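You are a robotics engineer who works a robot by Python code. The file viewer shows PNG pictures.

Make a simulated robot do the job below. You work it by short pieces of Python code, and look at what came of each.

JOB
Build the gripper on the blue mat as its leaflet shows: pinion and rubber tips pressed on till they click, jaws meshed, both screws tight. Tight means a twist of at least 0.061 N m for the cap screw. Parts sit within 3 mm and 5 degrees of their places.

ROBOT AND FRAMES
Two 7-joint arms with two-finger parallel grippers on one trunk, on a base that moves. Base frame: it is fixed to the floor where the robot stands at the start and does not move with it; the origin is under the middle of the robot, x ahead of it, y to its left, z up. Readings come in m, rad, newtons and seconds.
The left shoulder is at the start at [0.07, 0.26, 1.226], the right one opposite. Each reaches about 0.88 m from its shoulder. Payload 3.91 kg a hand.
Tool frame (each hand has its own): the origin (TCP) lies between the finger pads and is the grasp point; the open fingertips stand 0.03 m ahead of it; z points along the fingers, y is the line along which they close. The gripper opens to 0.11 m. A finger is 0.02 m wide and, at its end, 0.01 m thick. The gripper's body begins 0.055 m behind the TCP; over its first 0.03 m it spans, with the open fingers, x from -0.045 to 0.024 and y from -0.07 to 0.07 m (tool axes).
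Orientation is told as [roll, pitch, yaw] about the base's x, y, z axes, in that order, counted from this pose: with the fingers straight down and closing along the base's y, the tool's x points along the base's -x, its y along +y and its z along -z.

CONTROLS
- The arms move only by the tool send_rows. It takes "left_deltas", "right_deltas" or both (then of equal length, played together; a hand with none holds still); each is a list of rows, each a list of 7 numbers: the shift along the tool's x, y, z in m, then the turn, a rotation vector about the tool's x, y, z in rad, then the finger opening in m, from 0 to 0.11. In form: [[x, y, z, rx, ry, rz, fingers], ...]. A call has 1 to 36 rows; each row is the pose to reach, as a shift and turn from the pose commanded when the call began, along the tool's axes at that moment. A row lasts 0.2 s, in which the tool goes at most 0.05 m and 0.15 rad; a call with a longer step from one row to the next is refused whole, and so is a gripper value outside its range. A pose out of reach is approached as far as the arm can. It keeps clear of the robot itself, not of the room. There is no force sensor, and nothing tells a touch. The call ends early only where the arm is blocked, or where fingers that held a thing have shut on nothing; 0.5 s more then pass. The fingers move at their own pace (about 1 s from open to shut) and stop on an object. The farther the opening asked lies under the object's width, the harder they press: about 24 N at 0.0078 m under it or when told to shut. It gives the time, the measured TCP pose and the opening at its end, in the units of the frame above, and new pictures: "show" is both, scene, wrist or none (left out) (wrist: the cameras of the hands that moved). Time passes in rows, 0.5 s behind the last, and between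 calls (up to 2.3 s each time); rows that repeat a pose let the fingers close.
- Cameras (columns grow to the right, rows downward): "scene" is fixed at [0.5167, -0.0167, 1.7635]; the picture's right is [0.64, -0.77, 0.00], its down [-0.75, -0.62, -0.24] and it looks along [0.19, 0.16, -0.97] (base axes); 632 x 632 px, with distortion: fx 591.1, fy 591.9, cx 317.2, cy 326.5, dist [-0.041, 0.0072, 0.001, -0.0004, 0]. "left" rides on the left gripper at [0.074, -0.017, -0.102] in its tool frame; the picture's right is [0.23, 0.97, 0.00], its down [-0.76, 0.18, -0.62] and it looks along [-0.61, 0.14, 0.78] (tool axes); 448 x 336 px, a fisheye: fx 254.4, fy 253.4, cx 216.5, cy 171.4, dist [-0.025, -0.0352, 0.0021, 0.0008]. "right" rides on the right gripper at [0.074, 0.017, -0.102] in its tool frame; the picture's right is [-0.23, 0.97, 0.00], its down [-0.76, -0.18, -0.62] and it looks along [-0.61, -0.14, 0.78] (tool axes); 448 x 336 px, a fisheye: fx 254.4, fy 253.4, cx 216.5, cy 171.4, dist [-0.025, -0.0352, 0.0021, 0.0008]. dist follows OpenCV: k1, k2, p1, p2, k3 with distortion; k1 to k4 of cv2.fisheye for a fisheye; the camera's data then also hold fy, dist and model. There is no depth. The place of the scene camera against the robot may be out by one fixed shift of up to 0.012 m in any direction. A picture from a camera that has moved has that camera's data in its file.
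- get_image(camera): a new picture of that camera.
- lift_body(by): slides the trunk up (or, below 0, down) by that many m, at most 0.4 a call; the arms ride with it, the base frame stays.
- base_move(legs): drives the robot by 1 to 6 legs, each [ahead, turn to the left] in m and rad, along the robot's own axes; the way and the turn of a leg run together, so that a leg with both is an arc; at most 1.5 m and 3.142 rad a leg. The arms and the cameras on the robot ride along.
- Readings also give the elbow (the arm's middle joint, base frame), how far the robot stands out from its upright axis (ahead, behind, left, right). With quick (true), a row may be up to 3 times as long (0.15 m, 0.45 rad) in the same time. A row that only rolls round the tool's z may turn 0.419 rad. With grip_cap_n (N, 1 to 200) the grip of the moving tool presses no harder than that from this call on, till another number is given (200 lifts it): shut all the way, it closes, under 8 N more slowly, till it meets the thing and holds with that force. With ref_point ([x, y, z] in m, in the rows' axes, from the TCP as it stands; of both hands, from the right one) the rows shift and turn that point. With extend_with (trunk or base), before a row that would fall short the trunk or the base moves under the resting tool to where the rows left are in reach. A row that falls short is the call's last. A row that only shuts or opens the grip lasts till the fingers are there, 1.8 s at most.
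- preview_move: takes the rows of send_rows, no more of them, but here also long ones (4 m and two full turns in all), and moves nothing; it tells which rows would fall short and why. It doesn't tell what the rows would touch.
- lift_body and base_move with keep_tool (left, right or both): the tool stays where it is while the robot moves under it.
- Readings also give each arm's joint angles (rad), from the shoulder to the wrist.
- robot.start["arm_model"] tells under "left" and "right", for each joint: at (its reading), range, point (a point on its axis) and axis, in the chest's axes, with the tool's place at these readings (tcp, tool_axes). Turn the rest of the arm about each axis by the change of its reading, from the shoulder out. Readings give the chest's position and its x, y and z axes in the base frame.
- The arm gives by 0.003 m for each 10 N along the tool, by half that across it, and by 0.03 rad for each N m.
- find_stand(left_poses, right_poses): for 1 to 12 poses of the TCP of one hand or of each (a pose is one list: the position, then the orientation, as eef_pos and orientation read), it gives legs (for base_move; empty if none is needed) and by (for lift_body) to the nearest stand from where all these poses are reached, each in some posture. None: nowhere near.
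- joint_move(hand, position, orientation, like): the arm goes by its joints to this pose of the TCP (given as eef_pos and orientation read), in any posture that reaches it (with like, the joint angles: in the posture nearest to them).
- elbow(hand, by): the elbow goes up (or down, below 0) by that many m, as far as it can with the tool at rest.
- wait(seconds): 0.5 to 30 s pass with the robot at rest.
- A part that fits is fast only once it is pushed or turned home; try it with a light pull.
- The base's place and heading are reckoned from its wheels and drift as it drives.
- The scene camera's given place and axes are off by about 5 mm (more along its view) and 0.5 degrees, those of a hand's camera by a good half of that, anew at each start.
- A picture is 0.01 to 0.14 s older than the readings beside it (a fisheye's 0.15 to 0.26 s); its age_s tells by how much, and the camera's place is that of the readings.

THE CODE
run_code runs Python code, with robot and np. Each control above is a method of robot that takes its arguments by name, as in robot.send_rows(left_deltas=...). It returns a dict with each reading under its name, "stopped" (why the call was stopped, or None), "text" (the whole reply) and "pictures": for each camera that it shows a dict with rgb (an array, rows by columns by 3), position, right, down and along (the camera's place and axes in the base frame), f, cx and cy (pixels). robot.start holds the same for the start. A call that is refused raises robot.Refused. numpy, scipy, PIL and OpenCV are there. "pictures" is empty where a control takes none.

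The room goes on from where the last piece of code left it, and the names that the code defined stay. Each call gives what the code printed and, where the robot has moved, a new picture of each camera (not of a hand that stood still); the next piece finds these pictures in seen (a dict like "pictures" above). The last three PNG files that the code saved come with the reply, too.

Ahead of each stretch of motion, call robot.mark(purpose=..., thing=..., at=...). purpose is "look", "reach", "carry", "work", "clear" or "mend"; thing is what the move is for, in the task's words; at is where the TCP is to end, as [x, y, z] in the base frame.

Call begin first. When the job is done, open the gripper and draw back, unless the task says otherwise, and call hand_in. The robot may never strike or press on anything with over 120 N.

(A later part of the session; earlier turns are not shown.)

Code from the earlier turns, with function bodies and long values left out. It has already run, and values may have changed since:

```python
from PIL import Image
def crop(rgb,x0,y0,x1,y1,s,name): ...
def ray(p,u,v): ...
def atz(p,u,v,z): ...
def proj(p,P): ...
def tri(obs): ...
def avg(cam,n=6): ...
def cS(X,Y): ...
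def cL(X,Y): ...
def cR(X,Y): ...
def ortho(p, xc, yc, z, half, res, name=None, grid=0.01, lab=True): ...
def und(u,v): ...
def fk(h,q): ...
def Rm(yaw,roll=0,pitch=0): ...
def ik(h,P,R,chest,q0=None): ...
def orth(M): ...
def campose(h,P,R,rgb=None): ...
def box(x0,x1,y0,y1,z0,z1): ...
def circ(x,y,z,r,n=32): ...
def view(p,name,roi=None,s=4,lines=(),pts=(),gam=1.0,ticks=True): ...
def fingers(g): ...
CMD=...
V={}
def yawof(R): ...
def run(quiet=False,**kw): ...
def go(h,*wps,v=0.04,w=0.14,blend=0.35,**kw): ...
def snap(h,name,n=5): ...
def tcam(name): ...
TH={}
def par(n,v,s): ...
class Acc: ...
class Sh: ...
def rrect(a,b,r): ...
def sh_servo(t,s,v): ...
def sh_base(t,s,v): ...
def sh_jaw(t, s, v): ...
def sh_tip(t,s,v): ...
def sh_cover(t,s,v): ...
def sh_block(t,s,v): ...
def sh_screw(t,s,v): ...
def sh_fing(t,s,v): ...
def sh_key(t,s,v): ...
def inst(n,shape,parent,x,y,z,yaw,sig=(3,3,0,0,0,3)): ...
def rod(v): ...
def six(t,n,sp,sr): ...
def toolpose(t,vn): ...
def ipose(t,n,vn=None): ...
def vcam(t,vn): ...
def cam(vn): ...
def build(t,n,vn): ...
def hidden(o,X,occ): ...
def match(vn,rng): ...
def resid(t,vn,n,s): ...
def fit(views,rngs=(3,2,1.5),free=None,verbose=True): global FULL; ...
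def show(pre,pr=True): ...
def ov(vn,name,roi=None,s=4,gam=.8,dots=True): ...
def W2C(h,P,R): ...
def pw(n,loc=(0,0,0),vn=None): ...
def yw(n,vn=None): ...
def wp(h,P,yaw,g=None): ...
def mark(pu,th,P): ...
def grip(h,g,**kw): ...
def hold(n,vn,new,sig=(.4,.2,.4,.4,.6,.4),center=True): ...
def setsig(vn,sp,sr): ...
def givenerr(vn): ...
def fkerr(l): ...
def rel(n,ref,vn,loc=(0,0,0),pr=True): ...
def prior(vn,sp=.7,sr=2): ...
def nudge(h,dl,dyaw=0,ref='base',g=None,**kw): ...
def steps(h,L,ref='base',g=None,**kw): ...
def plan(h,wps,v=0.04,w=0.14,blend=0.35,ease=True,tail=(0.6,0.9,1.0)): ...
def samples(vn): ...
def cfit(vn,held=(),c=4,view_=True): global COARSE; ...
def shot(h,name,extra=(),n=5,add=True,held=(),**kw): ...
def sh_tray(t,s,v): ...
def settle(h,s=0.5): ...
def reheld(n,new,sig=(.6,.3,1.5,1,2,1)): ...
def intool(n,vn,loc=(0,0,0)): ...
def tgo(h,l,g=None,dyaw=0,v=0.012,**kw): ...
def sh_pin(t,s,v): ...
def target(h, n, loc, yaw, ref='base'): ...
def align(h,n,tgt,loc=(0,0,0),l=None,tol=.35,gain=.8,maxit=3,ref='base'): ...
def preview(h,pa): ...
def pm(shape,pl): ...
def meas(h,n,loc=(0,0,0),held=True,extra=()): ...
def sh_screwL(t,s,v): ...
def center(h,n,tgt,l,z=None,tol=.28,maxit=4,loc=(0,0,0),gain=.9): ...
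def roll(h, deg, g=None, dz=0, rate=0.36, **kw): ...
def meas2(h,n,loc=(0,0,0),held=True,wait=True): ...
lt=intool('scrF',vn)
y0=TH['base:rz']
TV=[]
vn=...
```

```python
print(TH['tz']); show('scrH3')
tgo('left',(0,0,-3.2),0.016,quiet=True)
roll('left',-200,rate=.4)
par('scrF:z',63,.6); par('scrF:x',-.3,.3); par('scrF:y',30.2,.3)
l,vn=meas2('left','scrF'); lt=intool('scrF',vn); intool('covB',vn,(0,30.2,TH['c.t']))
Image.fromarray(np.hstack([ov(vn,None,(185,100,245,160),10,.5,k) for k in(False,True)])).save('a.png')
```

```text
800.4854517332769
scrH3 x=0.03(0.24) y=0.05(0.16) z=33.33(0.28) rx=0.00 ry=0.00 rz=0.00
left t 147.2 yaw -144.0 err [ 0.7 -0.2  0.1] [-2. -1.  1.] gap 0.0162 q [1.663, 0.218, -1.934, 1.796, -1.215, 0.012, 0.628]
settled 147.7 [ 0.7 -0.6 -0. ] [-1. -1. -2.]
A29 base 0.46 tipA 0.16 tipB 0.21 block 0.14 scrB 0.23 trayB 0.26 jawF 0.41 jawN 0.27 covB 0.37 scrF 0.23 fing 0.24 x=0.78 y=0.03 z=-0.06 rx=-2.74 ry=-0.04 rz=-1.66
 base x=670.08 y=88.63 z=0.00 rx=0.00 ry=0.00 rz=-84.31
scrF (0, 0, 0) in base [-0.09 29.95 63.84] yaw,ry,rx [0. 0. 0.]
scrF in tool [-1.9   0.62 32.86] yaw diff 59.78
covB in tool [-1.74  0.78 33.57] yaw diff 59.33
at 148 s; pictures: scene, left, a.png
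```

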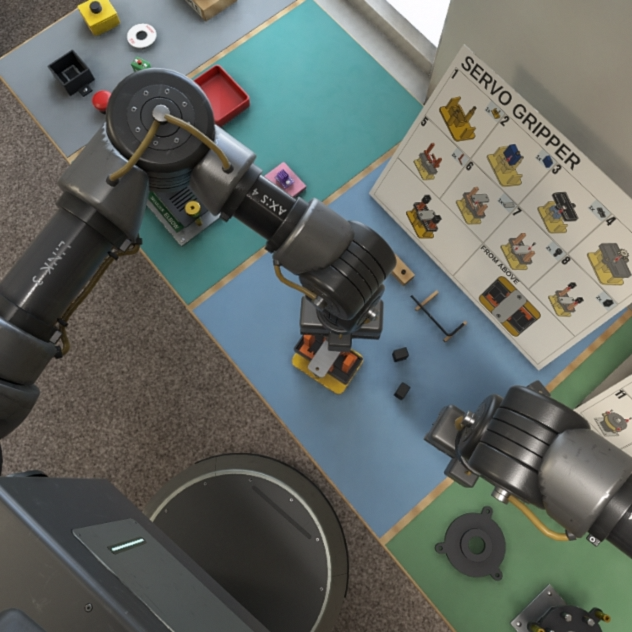

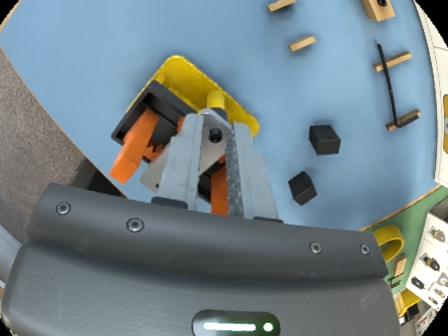

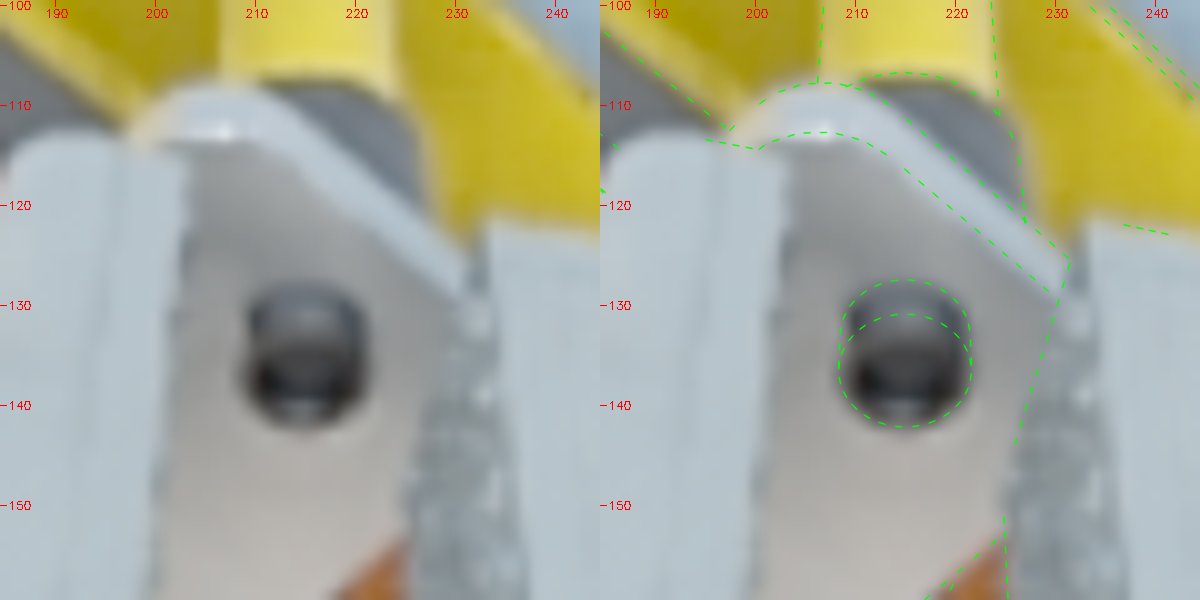

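```python
tgo('left',(-1.2,.35,.2),quiet=True); grip('left',0.0)
l,vn=meas2('left','scrF',held=False); lt=intool('scrF',vn); intool('covB',vn,(0,30.2,TH['c.t']))
inst('scrH4',sh_screw,'tool',lt[0],0,lt[2],0,(.3,.2,.6,0,0,0)); TV=[vn]
tgo('left',(0,0,3.2),quiet=True)
y0=TH['base:rz']
for k in range(4):
    roll('left',50,rate=.3); l,vn=meas2('left','scrH4'); intool('covB',vn,(0,30.2,TH['c.t'])); show('scrH4'); TV.append(vn)
    if abs(TH['base:rz']-y0)>2: break
Image.fromarray(np.hstack([view(cam(v_),None,(200,115,232,147),11,gam=.5) for v_ in TV])).save('b.png')
ov(vn,'a.png',(60,0,400,240),4)
```

```text
left t 149.1 cmd [0.6995 0.0924 0.897 ] yaw -144.0 err mm [1.9 0.  0.8] mrad [ 1.  1. -4.] gap 0.0072 q [1.663, 0.213, -1.934, 1.791, -1.216, 0.014, 0.625]
settled 149.6 [1.9 0.  0.8] [ 1.  1. -4.]
A30 base 0.67 tipA 0.19 tipB 0.23 block 0.07 scrB 0.19 trayB 0.20 pinB 0.11 jawF 0.48 jawN 0.24 covB 0.37 scrF 0.32 fing 0.39 x=1.57 y=-0.67 z=-0.03 rx=-0.94 ry=-0.54 rz=-3.46
 base x=670.73 y=88.26 z=0.00 rx=0.00 ry=0.00 rz=-84.84
scrF (0, 0, 0) in base [-0.09 29.95 63.84] yaw,ry,rx [0. 0. 0.]
scrF in tool [-0.81  0.21 32.69] yaw diff 59.36
covB in tool [-0.66  0.37 33.41] yaw diff 58.90
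left t 151.3 yaw 166.0 err [ 1.8 -0.1  3.7] [ 1. -3.  3.] gap 0.0072 q [1.719, 0.188, -2.026, 1.805, -1.124, 0.044, -0.213]
settled 151.8 [ 1.7 -0.1  3.7] [ 1. -3.  3.]
A31 base 0.33 tipA 0.21 tipB 0.22 trayB 0.29 jawF 0.27 jawN 0.28 covB 0.20 scrH4 0.21 fing 0.33 x=1.56 y=-1.54 z=2.41 rx=-0.54 ry=-3.35 rz=2.35
 base x=670.99 y=87.95 z=0.00 rx=0.00 ry=0.00 rz=-84.99
scrH4 (0, 0, 0) in base [-0.46 29.4  63.43] yaw,ry,rx [-108.88    0.19   -0.02]
covB in tool [-0.07  0.23 32.65] yaw diff -251.58
scrH4 x=-0.92(0.23) y=0.06(0.15) z=32.33(0.41) rx=0.00 ry=0.00 rz=0.00
left t 152.9 yaw 116.0 err [ 2.  -1.5  2.6] [-6. -2.  2.] gap 0.0072 q [1.768, 0.166, -2.117, 1.813, -1.025, 0.072, -1.066]
settled 153.4 [ 2.  -1.5  2.6] [-6. -1.  0.]
A32 base 0.37 block 0.12 trayB 0.36 pinB 0.39 jawF 0.28 jawN 0.42 covB 0.28 scrH4 0.24 fing 0.60 x=2.56 y=-1.10 z=2.19 rx=-7.44 ry=-1.48 rz=0.82
 base x=672.03 y=88.22 z=0.00 rx=0.00 ry=0.00 rz=-84.79
scrH4 (0, 0, 0) in base [-0.88 29.82 63.12] yaw,ry,rx [-159.16    0.42    0.11]
covB in tool [ 0.03  0.06 32.42] yaw diff -201.29
scrH4 x=-0.88(0.23) y=0.07(0.14) z=32.42(0.41) rx=0.00 ry=0.00 rz=0.00
left t 154.7 yaw 66.0 err [ 2.  -1.5  2.5] [-4. -2.  2.] gap 0.0072 q [1.824, 0.129, -2.213, 1.824, -0.922, 0.099, -1.906]
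settled 155.2 [ 2.  -1.5  2.5] [-4. -2.  1.]
A33 base 0.41 tipB 0.23 block 0.11 scrB 0.17 trayB 0.33 jawF 0.29 jawN 0.26 covB 0.31 scrH4 0.24 fing 0.30 x=1.46 y=-1.50 z=1.98 rx=-5.39 ry=-4.41 rz=-0.50
 base x=671.57 y=87.91 z=0.00 rx=0.00 ry=0.00 rz=-84.93
scrH4 (0, 0, 0) in base [-1.05 30.1  63.1 ] yaw,ry,rx [150.9    0.18  -0.36]
covB in tool [-0.11 -0.51 32.21] yaw diff -151.35
scrH4 x=-0.98(0.23) y=0.04(0.15) z=32.23(0.41) rx=0.00 ry=0.00 rz=0.00
left t 156.4 yaw 16.0 err [ 1.9 -1.7  2.3] [-4. -6. -1.] gap 0.0072 q [1.859, 0.105, -2.267, 1.834, -0.862, 0.112, -2.759]
settled 156.9 [ 1.9 -1.7  2.3] [-4. -6. -1.]
A34 base 0.29 tipA 0.27 tipB 0.18 trayB 0.19 pinB 0.88 jawF 0.31 jawN 0.34 covB 0.51 scrH4 0.63 fing 0.32 x=0.96 y=-1.86 z=1.81 rx=-4.69 ry=-5.71 rz=-0.95
 base x=671.27 y=87.37 z=0.00 rx=0.00 ry=0.00 rz=-84.80
scrH4 (0, 0, 0) in base [-0.44 30.38 62.53] yaw,ry,rx [100.75  -0.24  -0.35]
covB in tool [-0.57 -0.4  32.04] yaw diff -101.20
scrH4 x=-0.87(0.26) y=-0.04(0.19) z=32.63(0.47) rx=0.00 ry=0.00 rz=0.00
at 157 s; pictures: scene, left, b.png, a.png
```

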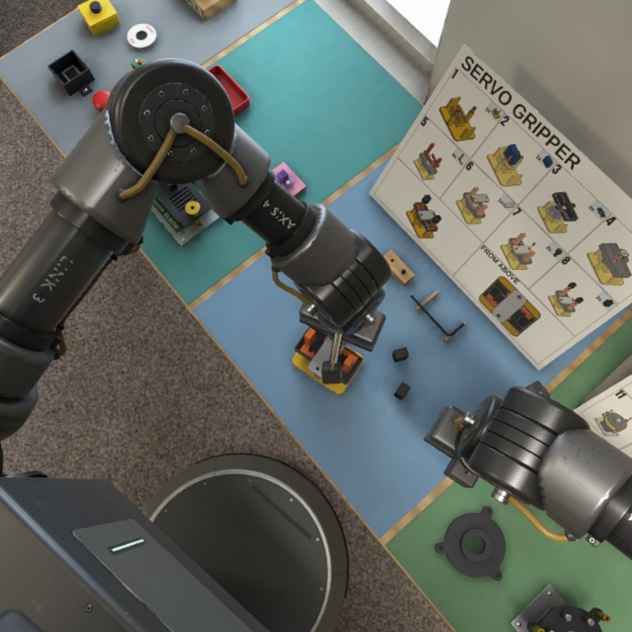

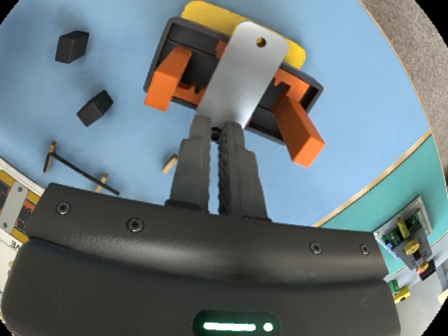

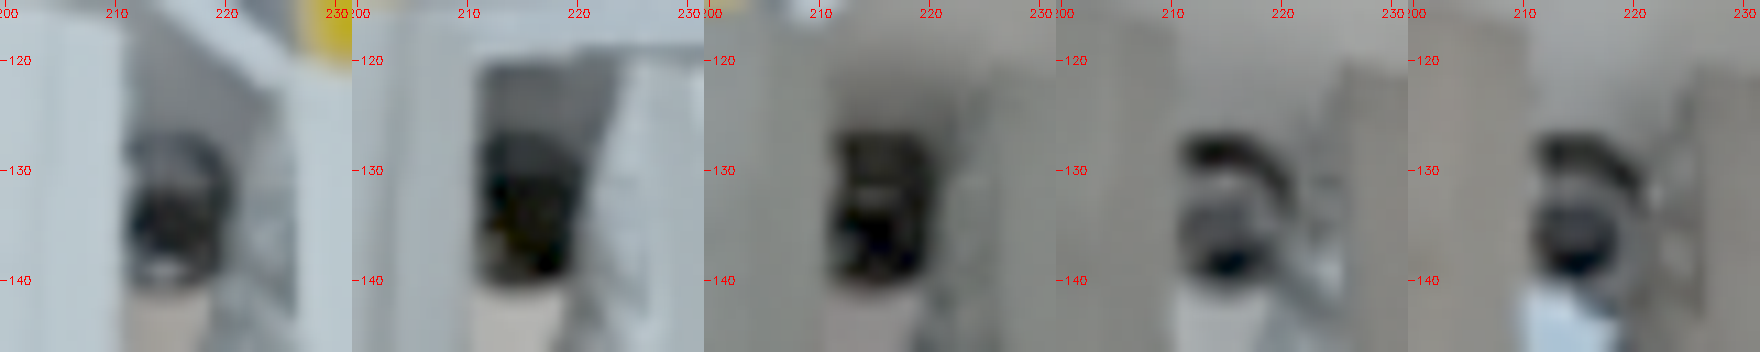

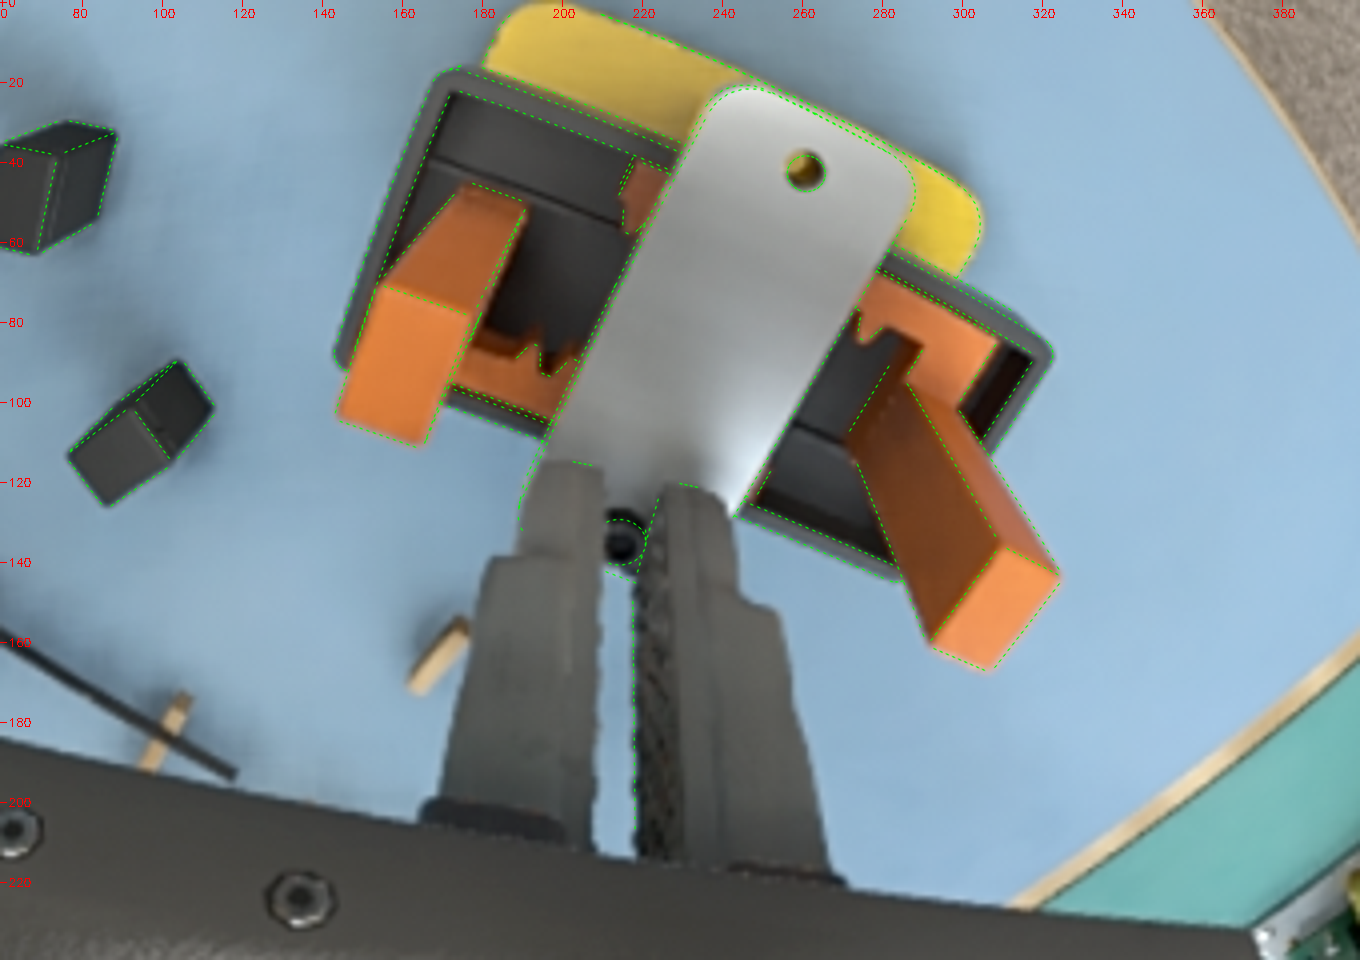

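```python
tgo('left',(0,0,-3.6),0.016,quiet=True)
roll('left',-317,rate=.4)
par('scrF:z',63.3,1); par('scrF:x',-.3,.3); par('scrF:y',30.2,.15)
l,vn=meas2('left','scrF'); lt=intool('scrF',vn); intool('covB',vn,(0,30.2,TH['c.t']))
Image.fromarray(np.hstack([ov(v_,None,(185,100,245,160),10,.5,k) for v_,k in(('A23',False),(vn,False),(vn,True))])).save('a.png')
```

```text
left t 161.3 yaw -27.0 err [-0.4 -1.3 -0.1] [ 4. -2. -1.] gap 0.0159 q [1.655, 0.213, -1.915, 1.794, -1.237, 0.007, 2.672]
settled 161.8 [-0.4 -1.1 -0. ] [ 3. -1. -5.]
A35 base 0.18 tipA 0.26 tipB 0.27 block 0.91 trayB 0.16 jawF 0.49 jawN 0.34 covB 0.44 scrF 0.26 fing 0.22 x=-0.01 y=-1.98 z=-0.36 rx=0.01 ry=-1.30 rz=-4.34
 base x=671.28 y=87.39 z=0.00 rx=0.00 ry=0.00 rz=-84.84
scrF (0, 0, 0) in base [-0.39 30.21 63.58] yaw,ry,rx [0. 0. 0.]
scrF in tool [-1.56  0.93 33.01] yaw diff -57.59
covB in tool [-1.71  0.59 33.47] yaw diff -58.04
at 162 s; pictures: scene, left, a.png
```

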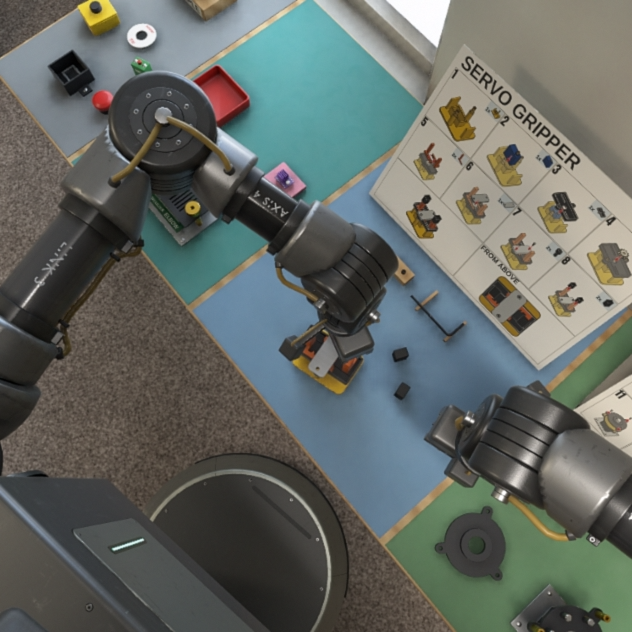

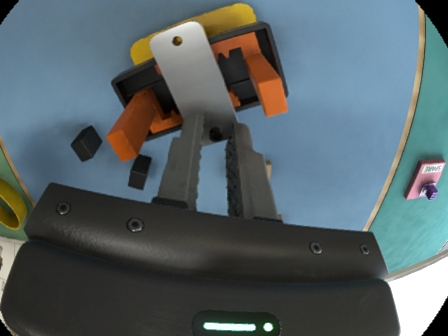

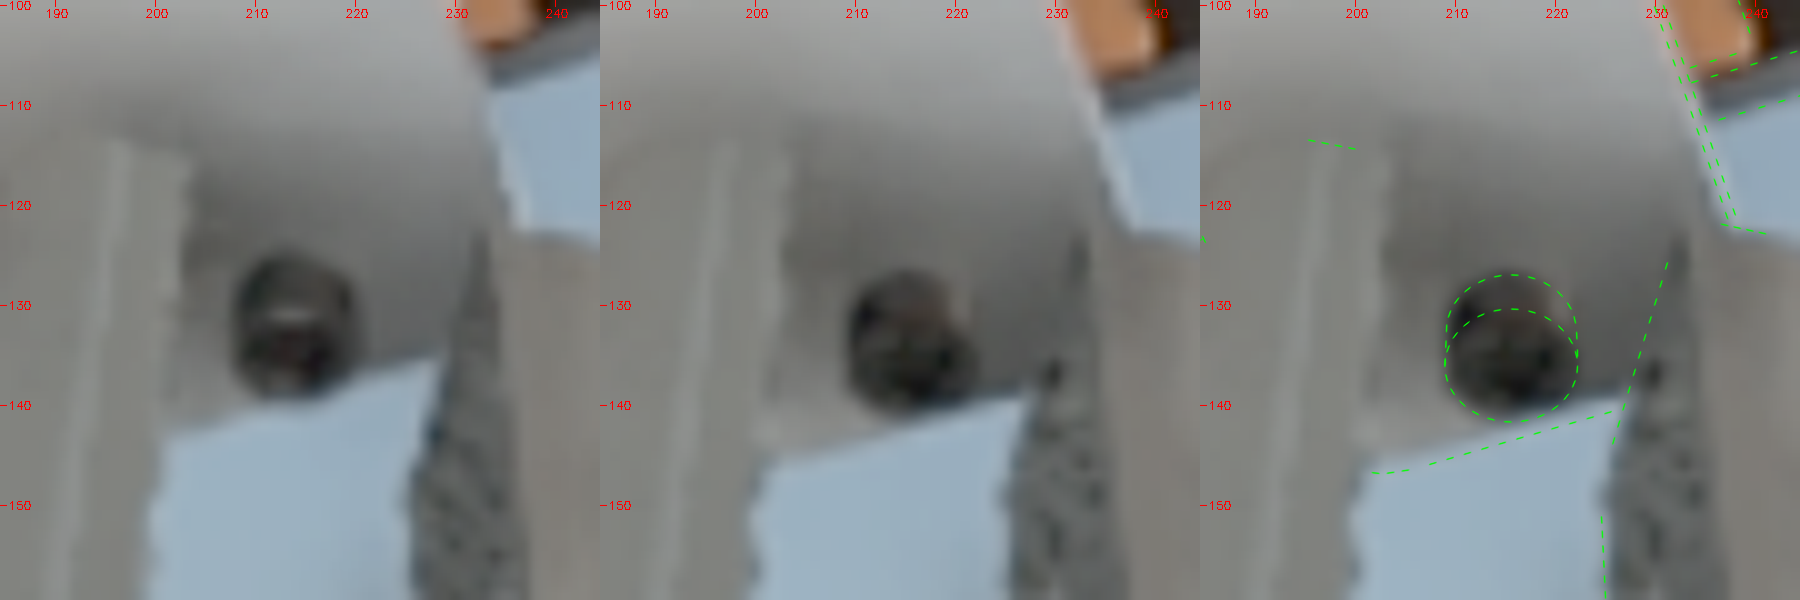

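```python
tgo('left',(-1.0,.5,.1),quiet=True); grip('left',0.0)
l,vn=meas2('left','scrF',held=False); lt=intool('scrF',vn); intool('covB',vn,(0,30.2,TH['c.t']))
inst('scrH5',sh_screw,'tool',lt[0],0,lt[2],0,(.1,.2,1,0,0,0)); TV=[vn]
tgo('left',(0,0,2.5),quiet=True)
y0=TH['base:rz']
for k in range(5):
    roll('left',62,rate=.3); l,vn=meas2('left','scrH5'); intool('covB',vn,(0,30.2,TH['c.t'])); show('scrH5'); TV.append(vn)
    if abs(TH['base:rz']-y0)>2 or TH['v'+vn+':rz']>5: break
Image.fromarray(np.hstack([view(cam(v_),None,(200,115,232,147),9,gam=.5) for v_ in TV])).save('b.png')
ov(vn,'a.png',(60,0,400,240),4)
```

```text
left t 162.8 cmd [0.7006 0.0924 0.8973] yaw -27.0 err mm [ 1.2 -2.  -0.3] mrad [ 3. -1. -7.] gap 0.0072 q [1.655, 0.211, -1.916, 1.787, -1.237, 0.01, 2.662]
settled 163.3 [ 1.2 -2.  -0.3] [ 3. -1. -7.]
A36 base 0.26 tipA 0.23 tipB 0.23 block 0.29 trayB 0.16 jawF 0.43 jawN 0.29 covB 0.49 scrF 0.31 fing 0.50 x=1.04 y=-2.20 z=-0.50 rx=1.30 ry=-0.20 rz=-7.44
 base x=671.56 y=87.23 z=0.00 rx=0.00 ry=0.00 rz=-84.93
scrF (0, 0, 0) in base [-0.39 30.21 63.58] yaw,ry,rx [0. 0. 0.]
scrF in tool [ 0.07  0.06 32.77] yaw diff -57.51
covB in tool [-0.08 -0.28 33.23] yaw diff -57.96
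left t 165.1 yaw -89.0 err [ 0.6 -2.5  1.9] [-3.  3. -2.] gap 0.0072 q [1.726, 0.183, -2.039, 1.799, -1.107, 0.056, 1.613]
settled 165.6 [ 0.6 -2.5  1.9] [-3.  1. -2.]
A37 base 0.29 block 0.11 scrB 0.13 trayB 0.19 pinB 0.05 jawF 0.52 jawN 0.39 covB 0.40 scrH5 0.19 fing 0.39 x=0.02 y=-2.01 z=1.65 rx=-2.18 ry=0.45 rz=-0.88
 base x=670.96 y=87.68 z=0.00 rx=0.00 ry=0.00 rz=-84.89
scrH5 (0, 0, 0) in base [-0.03 29.74 63.35] yaw,ry,rx [-4.16 -0.12 -0.03]
covB in tool [ 0.09  0.38 32.88] yaw diff 3.71
scrH5 x=0.06(0.10) y=-0.04(0.16) z=32.66(0.32) rx=0.00 ry=0.00 rz=0.00
left t 167.1 yaw -151.0 err [ 1.  -2.7  2. ] [1. 4. 1.] gap 0.0072 q [1.792, 0.148, -2.149, 1.812, -0.995, 0.094, 0.565]
settled 167.6 [ 1.1 -2.7  2.1] [ 1.  4. -1.]
A38 base 0.37 tipA 0.18 tipB 0.30 trayB 0.22 pinB 0.20 jawF 0.51 jawN 0.33 covB 0.30 scrH5 0.30 fing 0.43 x=0.26 y=-1.83 z=1.58 rx=-0.69 ry=1.65 rz=-0.77
 base x=671.22 y=87.63 z=0.00 rx=0.00 ry=0.00 rz=-84.80
scrH5 (0, 0, 0) in base [-0.21 29.8  63.15] yaw,ry,rx [-66.24  -0.1   -0.01]
covB in tool [ 0.32  0.33 32.81] yaw diff 65.79
scrH5 x=0.07(0.10) y=0.01(0.15) z=32.78(0.32) rx=0.00 ry=0.00 rz=0.00
left t 169.0 yaw 147.0 err [ 0.7 -1.9  0.8] [3. 3. 0.] gap 0.0071 q [1.84, 0.115, -2.234, 1.822, -0.904, 0.117, -0.485]
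settled 169.5 [ 0.8 -1.9  0.8] [ 3.  3. -2.]
A39 base 0.39 tipA 0.20 tipB 0.23 trayB 0.25 jawF 0.24 jawN 0.30 covB 0.36 scrH5 0.26 fing 0.50 x=0.69 y=-1.75 z=1.03 rx=2.14 ry=3.08 rz=-1.85
 base x=671.85 y=87.47 z=0.00 rx=0.00 ry=0.00 rz=-84.96
scrH5 (0, 0, 0) in base [-0.6  29.59 62.82] yaw,ry,rx [-128.15   -0.21   -0.01]
covB in tool [ 0.86  0.09 32.26] yaw diff -232.31
scrH5 x=0.06(0.10) y=-0.01(0.17) z=32.57(0.39) rx=0.00 ry=0.00 rz=0.00
left t 171.1 yaw 85.0 err [ 0.8 -0.6  0.8] [ 3. -1. -1.] gap 0.0071 q [1.848, 0.112, -2.246, 1.826, -0.888, 0.115, -1.566]
settled 171.6 [ 0.8 -0.7  0.8] [ 2. -2. -4.]
A40 base 0.45 block 0.12 scrB 0.14 trayB 0.36 pinB 0.29 jawF 0.19 jawN 0.34 covB 0.35 scrH5 0.22 fing 0.46 x=1.48 y=-1.30 z=1.22 rx=0.29 ry=-3.64 rz=-3.94
 base x=672.33 y=87.70 z=0.00 rx=0.00 ry=0.00 rz=-85.18
scrH5 (0, 0, 0) in base [-0.79 30.08 63.06] yaw,ry,rx [169.96  -0.04  -0.21]
covB in tool [ 0.79 -0.25 32.45] yaw diff -170.41
scrH5 x=0.06(0.10) y=-0.03(0.17) z=32.51(0.39) rx=0.00 ry=0.00 rz=0.00
left t 173.0 yaw 23.0 err [ 0.7 -2.   0.5] [ 3. -4.  2.] gap 0.0071 q [1.855, 0.103, -2.26, 1.827, -0.873, 0.117, -2.637]
settled 173.5 [ 0.7 -2.   0.5] [ 6. -5.  3.]
A41 base 0.20 tipA 0.26 tipB 0.18 trayB 0.24 pinB 0.23 jawF 0.33 jawN 0.34 covB 0.43 scrH5 0.23 fing 0.42 x=0.92 y=-2.58 z=0.87 rx=3.31 ry=-2.10 rz=3.49
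 base x=671.57 y=86.54 z=0.00 rx=0.00 ry=0.00 rz=-84.86
scrH5 (0, 0, 0) in base [-0.64 30.15 62.65] yaw,ry,rx [108.06  -0.19   0.13]
covB in tool [ 0.24 -0.58 32.1 ] yaw diff -108.51
scrH5 x=0.06(0.10) y=0.00(0.18) z=32.58(0.39) rx=0.00 ry=0.00 rz=0.00
at 174 s; pictures: scene, left, b.png, a.png
```

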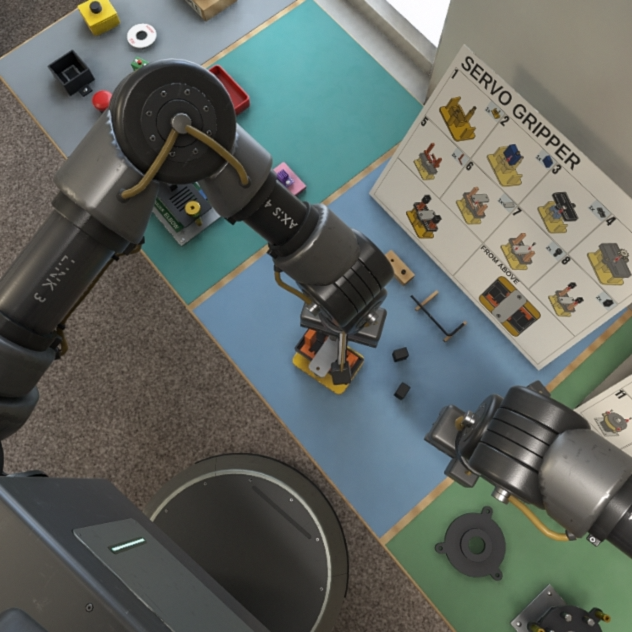

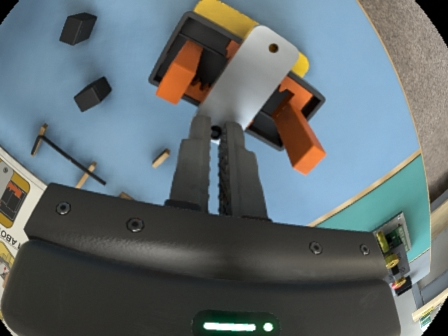

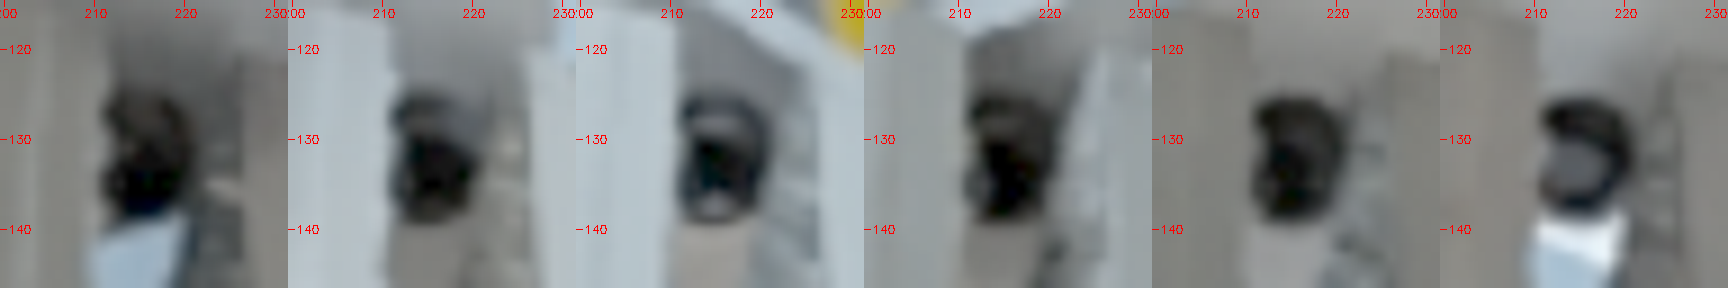

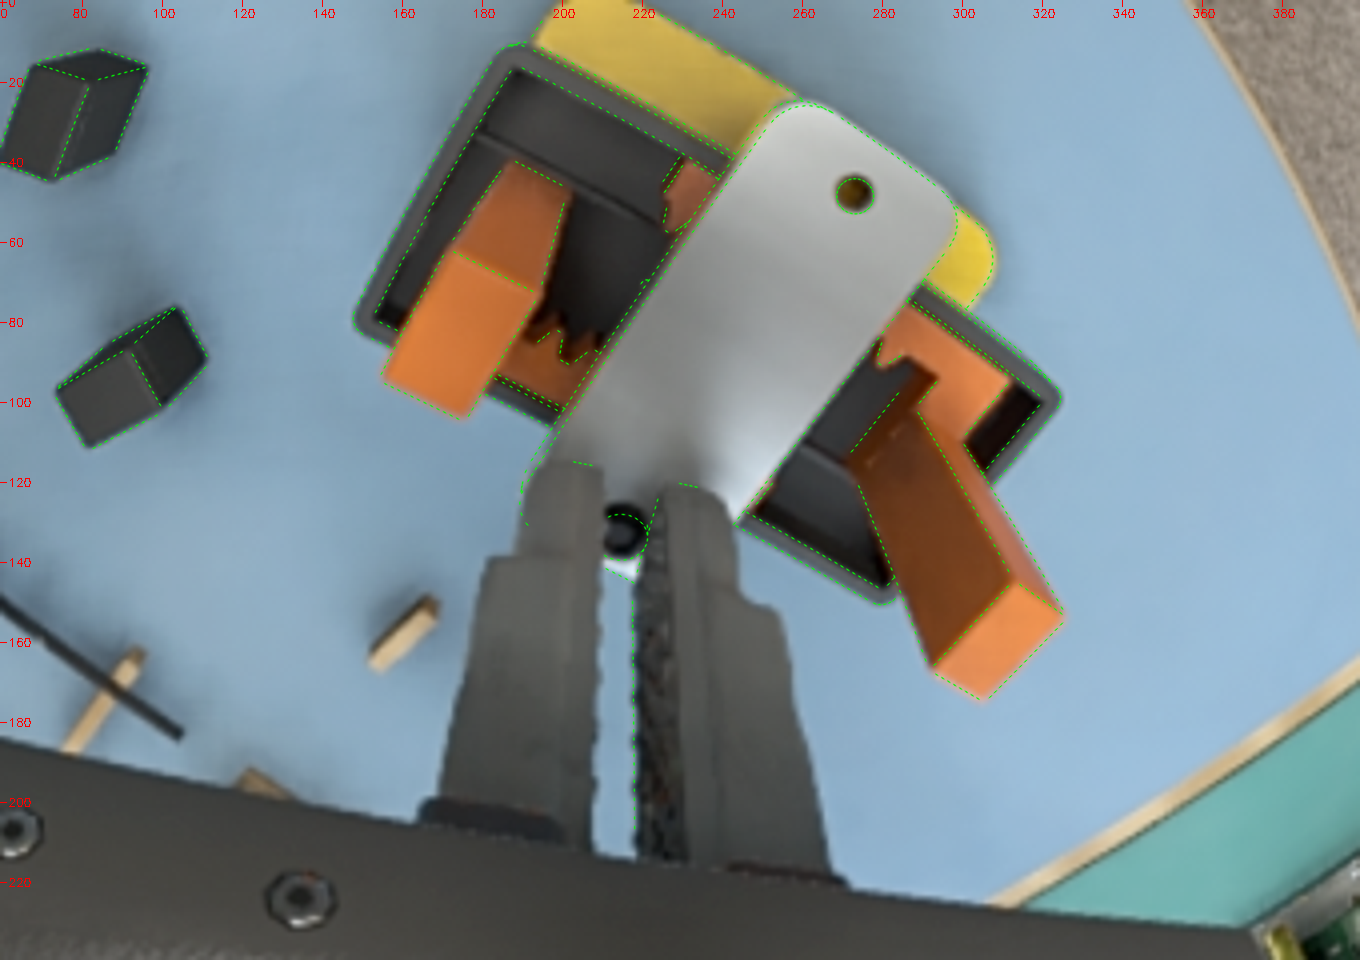

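```python
tgo('left',(0,0,-2.3),0.016,quiet=True)
par('scrF:z',63.2,1); par('scrF:x',-.4,.3); par('scrF:y',30.2,.15)
l,vn=meas2('left','scrF'); lt=intool('scrF',vn); intool('covB',vn,(0,30.2,TH['c.t']))
sv=dict(TH)
for v_ in('A22','A23','A29','A35',vn):
    TH.update(sv); par('scrF:x',-.35,0); par('scrF:y',30.05,0); par('scrF:z',63.7,2)
    for k in('x','y','rz'): par('base:'+k,TH['base:'+k],3)
    cfit(v_,['base','covB','trayB']); fit([v_],(1.5,1.2,1.2),free=lambda k:k=='scrF:z',verbose=False); print('   ',v_,'z',round(TH['scrF:z'],2),show('covB',False))
Image.fromarray(np.hstack([ov(v_,None,(185,100,245,160),10,.5,k) for v_,k in((vn,False),(vn,True))])).save('a.png')
shot('right','R20',['scrF'],add=False,n=8)
Image.fromarray(np.hstack([ov('R20',None,(0,80,45,125),14,.7,k) for k in(False,True)])).save('b.png')
```

```text
settled 174.9 [ 1.6 -1.5  0.2] [-2.  1. -0.]
A42 base 0.23 tipA 0.32 tipB 0.18 trayB 0.23 pinB 0.24 jawF 0.28 jawN 0.36 covB 0.35 scrF 0.45 fing 0.21 x=0.35 y=-2.81 z=-0.35 rx=-2.51 ry=4.21 rz=-0.37
 base x=671.48 y=86.81 z=0.00 rx=0.00 ry=0.00 rz=-84.98
scrF (0, 0, 0) in base [-0.35 30.19 62.9 ] yaw,ry,rx [0. 0. 0.]
scrF in tool [-0.77  0.03 33.41] yaw diff -107.96
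covB in tool [-0.64 -0.27 33.18] yaw diff -108.41
A22 base 0.18 tipA 0.25 tipB 0.23 trayB 0.17 jawF 0.31 jawN 0.24 covB 0.23 scrF 0.66 fing 0.25 x=0.71 y=-1.67 z=-1.40 rx=2.42 ry=1.06 rz=-2.36
    A22 z 65.21 x=-0.00 y=-0.20 z=55.49 rx=-0.32 ry=-0.44 rz=-0.27
A23 base 0.42 tipA 0.22 tipB 0.23 trayB 0.17 jawF 0.35 jawN 0.24 covB 0.22 scrF 0.68 fing 0.20 x=0.29 y=-1.28 z=-0.10 rx=1.98 ry=1.10 rz=-2.78
    A23 z 65.29 x=0.01 y=-0.29 z=55.51 rx=-0.36 ry=-0.52 rz=-0.43
A29 base 0.33 tipA 0.16 tipB 0.21 block 0.12 scrB 0.23 trayB 0.20 jawF 0.37 jawN 0.23 covB 0.15 scrF 0.54 fing 0.24 x=0.71 y=0.12 z=-0.11 rx=-3.46 ry=-0.71 rz=-1.56
    A29 z 64.43 x=0.01 y=0.15 z=56.41 rx=0.60 ry=-0.25 rz=0.46
A35 base 0.22 tipA 0.25 tipB 0.26 block 0.74 trayB 0.16 jawF 0.38 jawN 0.30 covB 0.23 scrF 0.33 fing 0.22 x=-0.19 y=-1.87 z=0.04 rx=0.98 ry=-1.43 rz=-4.33
    A35 z 63.96 x=0.16 y=-0.23 z=55.73 rx=-0.41 ry=-0.42 rz=-0.08
A42 base 0.20 tipA 0.28 tipB 0.14 trayB 0.17 pinB 0.43 jawF 0.28 jawN 0.27 covB 0.12 scrF 0.20 fing 0.21 x=0.00 y=-2.47 z=-0.05 rx=-4.50 ry=2.91 rz=-0.78
    A42 z 63.71 x=0.02 y=-0.38 z=56.12 rx=-0.08 ry=0.35 rz=0.18
R20 base 0.21 tipA 0.23 tipB 0.21 trayB 0.19 pinB 0.41 jawF 0.16 jawN 0.09 covB 0.16 scrF 0.17 fing 0.20 x=-0.14 y=-1.20 z=-0.31 rx=-0.71 ry=1.85 rz=2.56
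at 175 s; pictures: scene, left, a.png, b.png
```

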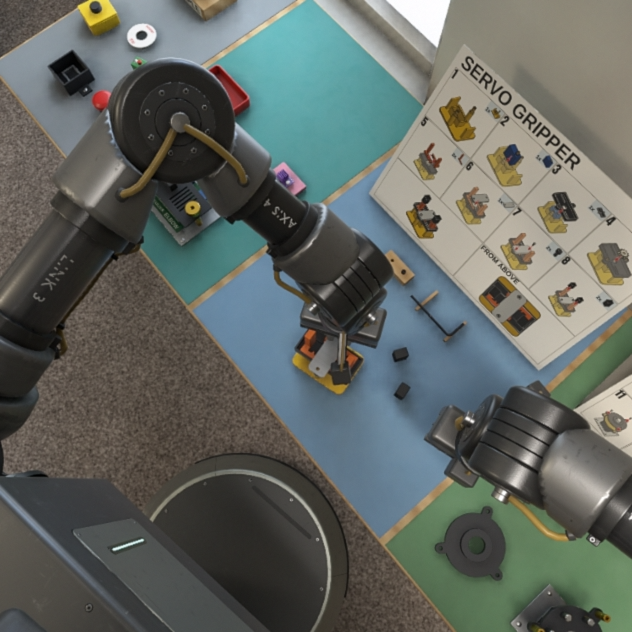

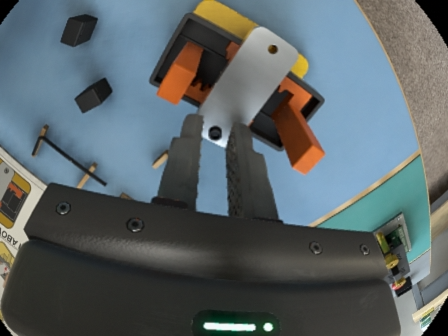

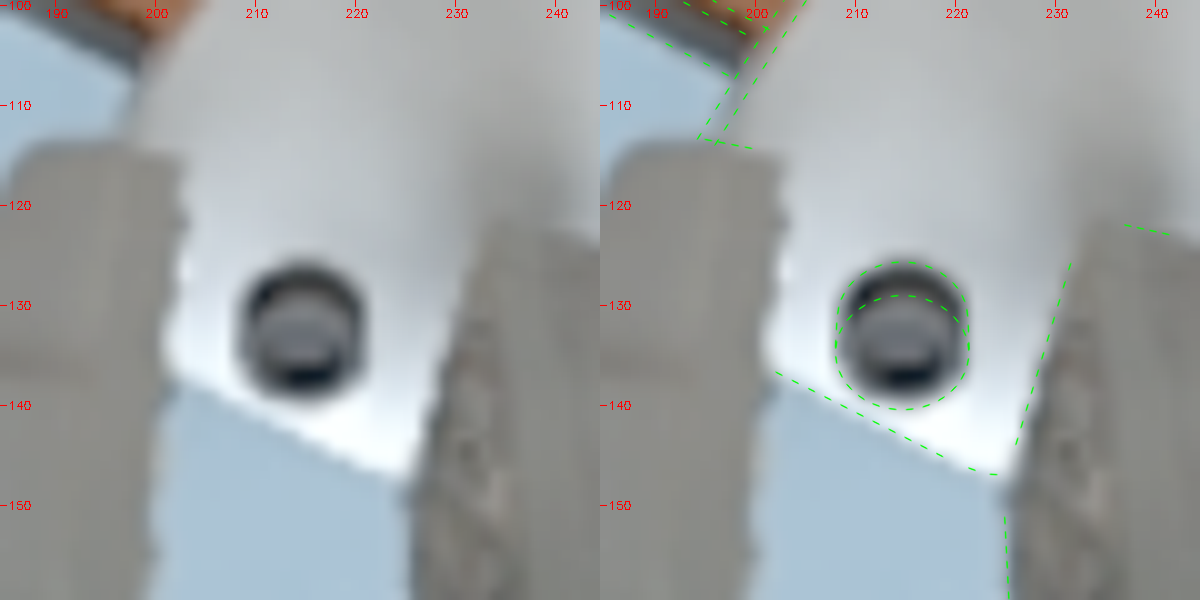

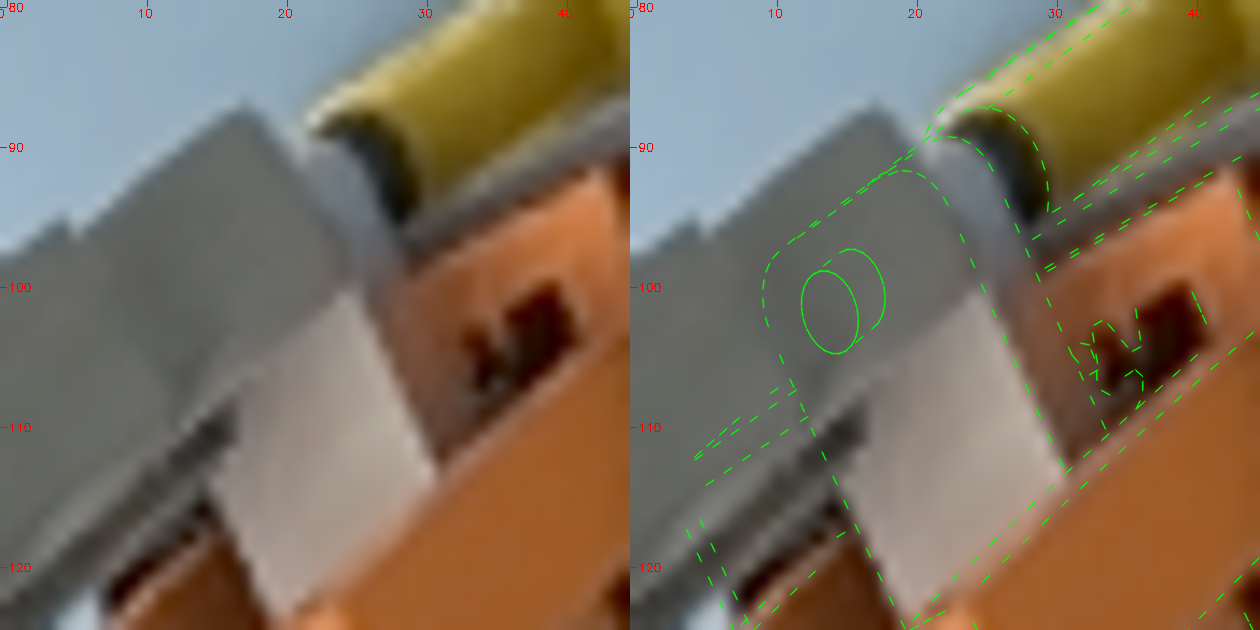

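```python
def regrip(n,v,zc=33.6):
    l,vn=meas2('left',None); STATIC_=None
    P,R=toolpose(Acc(),vn); lt=R.T@(pw('base',(-.3,v,63.1))-P); print('head in tool',lt.round(2))
    f=lambda e:np.sign(e)*max(abs(e)-.55,abs(e)*.3)
    Pn=CMD['left'][0]+CMD['left'][1]@np.array([f(lt[0]),f(lt[1]),f(lt[2]-zc)])*1e-3
    run(left=[(Pn,CMD['left'][1],CMD['left'][2]),(Pn,CMD['left'][1],0.0)],quiet=True)
    l,vn=meas2('left',None,wait=False); P,R=toolpose(Acc(),vn); lt=R.T@(pw('base',(-.3,v,63.1))-P); print('gripped: head in tool',lt.round(2),'gap',V[vn]['gap']); return lt
for k,v_ in zip(('x','y','z','rx','ry','rz'),(0,-.2,56.0,0,0,0)): TH['covB:'+k]=v_
roll('left',-312,rate=.4)
lt=regrip('scrF',30.1)
tgo('left',(0,0,2.0),quiet=True)
roll('left',295,rate=.3); l,vn=meas2('left',None); intool('covB',vn,(0,30.2,TH['c.t']))
up=max(TH['v'+vn+':z']+.3,0); print('unload',up)
tgo('left',(0,0,-up),quiet=True); y0=TH['base:rz']
roll('left',8,rate=.1); l,vn=meas2('left',None); intool('covB',vn,(0,30.2,TH['c.t'])); print('base turned',TH['base:rz']-y0)
```

```text
left t 178.4 yaw -25.0 err [ 1.1 -1.  -0. ] [-0.  2.  2.] gap 0.0163 q [1.655, 0.216, -1.906, 1.792, -1.243, 0.012, 2.705]
settled 178.9 [ 1.2 -1.  -0. ] [ 0.  0. -2.]
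A43 base 0.15 tipA 0.26 tipB 0.21 trayB 0.22 jawF 0.32 jawN 0.27 covB 0.33 fing 0.27 x=-0.08 y=-1.64 z=-0.33 rx=-3.73 ry=3.33 rz=-3.03
 base x=671.46 y=87.52 z=0.00 rx=0.00 ry=0.00 rz=-85.24
head in tool [-1.05  0.16 33.22]
A44 base 0.23 tipA 0.21 tipB 0.17 block 0.03 trayB 0.21 jawF 0.31 jawN 0.27 covB 0.26 fing 0.54 x=0.69 y=-1.88 z=-0.37 rx=-4.18 ry=3.82 rz=-3.07
 base x=671.60 y=87.33 z=0.00 rx=0.00 ry=0.00 rz=-85.17
gripped: head in tool [ 0.06 -0.04 33.3 ] gap 0.0073
left t 184.2 yaw 40.0 err [ 0.9 -3.2  1.6] [ 3. -2. -5.] gap 0.0073 q [1.833, 0.117, -2.222, 1.819, -0.915, 0.108, -2.36]
settled 184.7 [ 0.9 -3.2  1.6] [ 3. -2. -7.]
A45 base 0.25 tipA 0.14 tipB 0.23 block 0.21 trayB 0.21 pinB 0.25 jawF 0.42 jawN 0.27 covB 0.18 fing 0.40 x=0.61 y=-3.01 z=0.78 rx=0.93 ry=-3.13 rz=-6.18
 base x=671.79 y=87.11 z=0.00 rx=0.00 ry=0.00 rz=-86.62
covB in tool [ 0.27 -0.23 32.53] yaw diff -126.26
unload 1.0785952449859963
left t 186.9 yaw 32.0 err [-0.8 -1.8 -0. ] [-0. -5. -3.] gap 0.0072 q [1.841, 0.113, -2.236, 1.824, -0.897, 0.108, -2.492]
settled 187.4 [-0.8 -1.8 -0. ] [-0. -5. -3.]
A46 base 0.25 tipA 0.27 tipB 0.14 block 0.28 trayB 0.17 pinB 0.31 jawF 0.29 jawN 0.29 covB 0.19 fing 0.40 x=0.35 y=-2.59 z=-0.36 rx=-2.70 ry=-3.35 rz=-0.59
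 base x=671.51 y=87.15 z=0.00 rx=0.00 ry=0.00 rz=-86.14
covB in tool [ 0.27 -0.25 32.47] yaw diff -118.11
base turned 0.47102242285505724
at 187 s; pictures: scene, left
```

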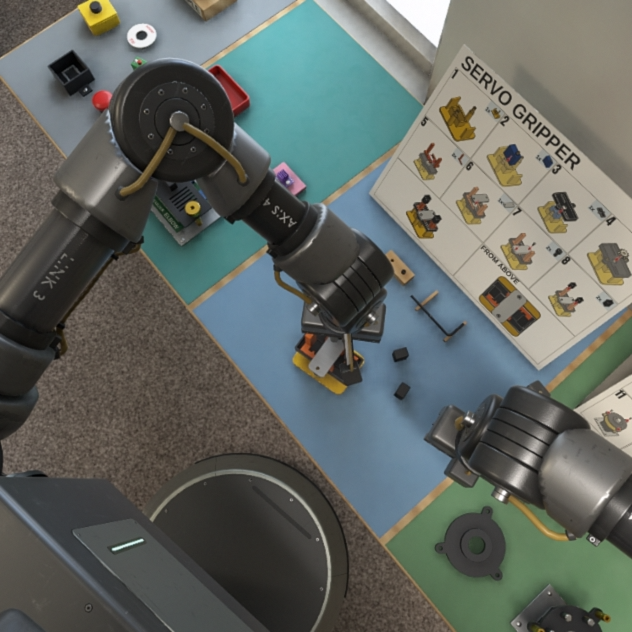

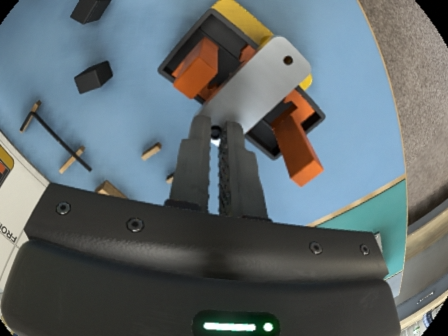

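```python
tgo('left',(0,0,-.8),0.016,quiet=True)
l,vn=meas2('left','scrF',held=False)
def headz(v_,n='scrF',xy=(-.35,30.05)):
    sv=dict(TH); par(n+':x',xy[0],0); par(n+':y',xy[1],0); par(n+':z',63.7,2)
    for k in('x','y','rz'): par('base:'+k,TH['base:'+k],3)
    cfit(v_,['base','covB','trayB']); fit([v_],(1.5,1.2,1.2),free=lambda k:k==n+':z',verbose=False); z=TH[n+':z']
    par(n+':x',xy[0],2); par(n+':y',xy[1],2); par(n+':z',63.1,0); fit([v_],(1.5,1.2,1.2),free=lambda k:k in(n+':x',n+':y'),verbose=False)
    print('   ',v_,'z',round(z,2),'| xy if seated',round(TH[n+':x'],2),round(TH[n+':y'],2),'|',show('covB',False)); TH.update(sv)
for v_ in('A22','A29','A35','A42','A43',vn):
    if 'scrF' not in V[v_]['objs']: V[v_]['objs'].append('scrF')
    headz(v_)
Image.fromarray(np.hstack([view(cam(v_),None,(195,115,240,155),12,gam=.7) for v_ in('A42','A43',vn)])).save('a.png')
```

```text
settled 188.5 [ 0.6 -0.7 -0.2] [-0. -5. -3.]
A47 base 0.22 tipA 0.26 tipB 0.14 block 0.29 trayB 0.17 pinB 0.53 jawF 0.23 jawN 0.25 covB 0.16 scrF 0.48 fing 0.19 x=0.58 y=-2.62 z=-0.26 rx=-2.15 ry=-2.81 rz=-1.41
 base x=671.62 y=87.22 z=0.00 rx=0.00 ry=0.00 rz=-86.21
scrF (0, 0, 0) in base [-0.35 30.05 63.71] yaw,ry,rx [0. 0. 0.]
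A22 base 0.21 tipA 0.24 tipB 0.23 trayB 0.23 jawF 0.30 jawN 0.24 covB 0.22 scrF 0.65 fing 0.25 x=0.75 y=-1.78 z=-1.40 rx=3.11 ry=1.09 rz=-2.32
    A22 z 65.2 | xy if seated -0.08 30.98 | x=0.01 y=-0.20 z=55.47 rx=-0.32 ry=-0.42 rz=-0.25
A29 base 0.32 tipA 0.16 tipB 0.21 block 0.12 scrB 0.24 trayB 0.19 jawF 0.39 jawN 0.22 covB 0.15 scrF 0.45 fing 0.24 x=0.71 y=0.12 z=-0.13 rx=-3.51 ry=-0.75 rz=-1.59
    A29 z 64.31 | xy if seated 0.3 29.51 | x=0.01 y=0.17 z=56.36 rx=0.58 ry=-0.25 rz=0.51
A35 base 0.23 tipA 0.25 tipB 0.26 block 0.75 trayB 0.16 jawF 0.37 jawN 0.29 covB 0.22 scrF 0.34 fing 0.22 x=-0.18 y=-1.88 z=0.04 rx=1.07 ry=-1.41 rz=-4.37
    A35 z 63.96 | xy if seated -0.32 30.51 | x=0.17 y=-0.23 z=55.72 rx=-0.39 ry=-0.42 rz=-0.07
A42 base 0.20 tipA 0.28 tipB 0.14 trayB 0.17 pinB 0.44 jawF 0.28 jawN 0.27 covB 0.12 scrF 0.21 fing 0.21 x=-0.00 y=-2.46 z=-0.04 rx=-4.52 ry=2.87 rz=-0.82
    A42 z 63.71 | xy if seated -0.49 30.34 | x=0.02 y=-0.38 z=56.13 rx=-0.08 ry=0.33 rz=0.19
A43 base 0.18 tipA 0.26 tipB 0.20 trayB 0.16 jawF 0.30 jawN 0.26 covB 0.29 fing 0.27 scrF 0.32 x=-0.07 y=-1.85 z=-0.22 rx=-1.89 ry=3.18 rz=-2.90
    A43 z 63.71 | xy if seated -0.26 30.37 | x=0.16 y=-0.26 z=55.78 rx=-0.68 ry=-0.47 rz=0.02
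A47 base 0.26 tipA 0.26 tipB 0.15 block 0.25 trayB 0.17 pinB 0.60 jawF 0.25 jawN 0.25 covB 0.11 scrF 0.40 fing 0.19 x=0.46 y=-2.64 z=-0.15 rx=-1.80 ry=-3.57 rz=-1.34
    A47 z 63.17 | xy if seated -0.23 30.17 | x=0.05 y=-0.27 z=56.26 rx=0.07 ry=0.15 rz=0.29
at 189 s; pictures: scene, left, a.png
```

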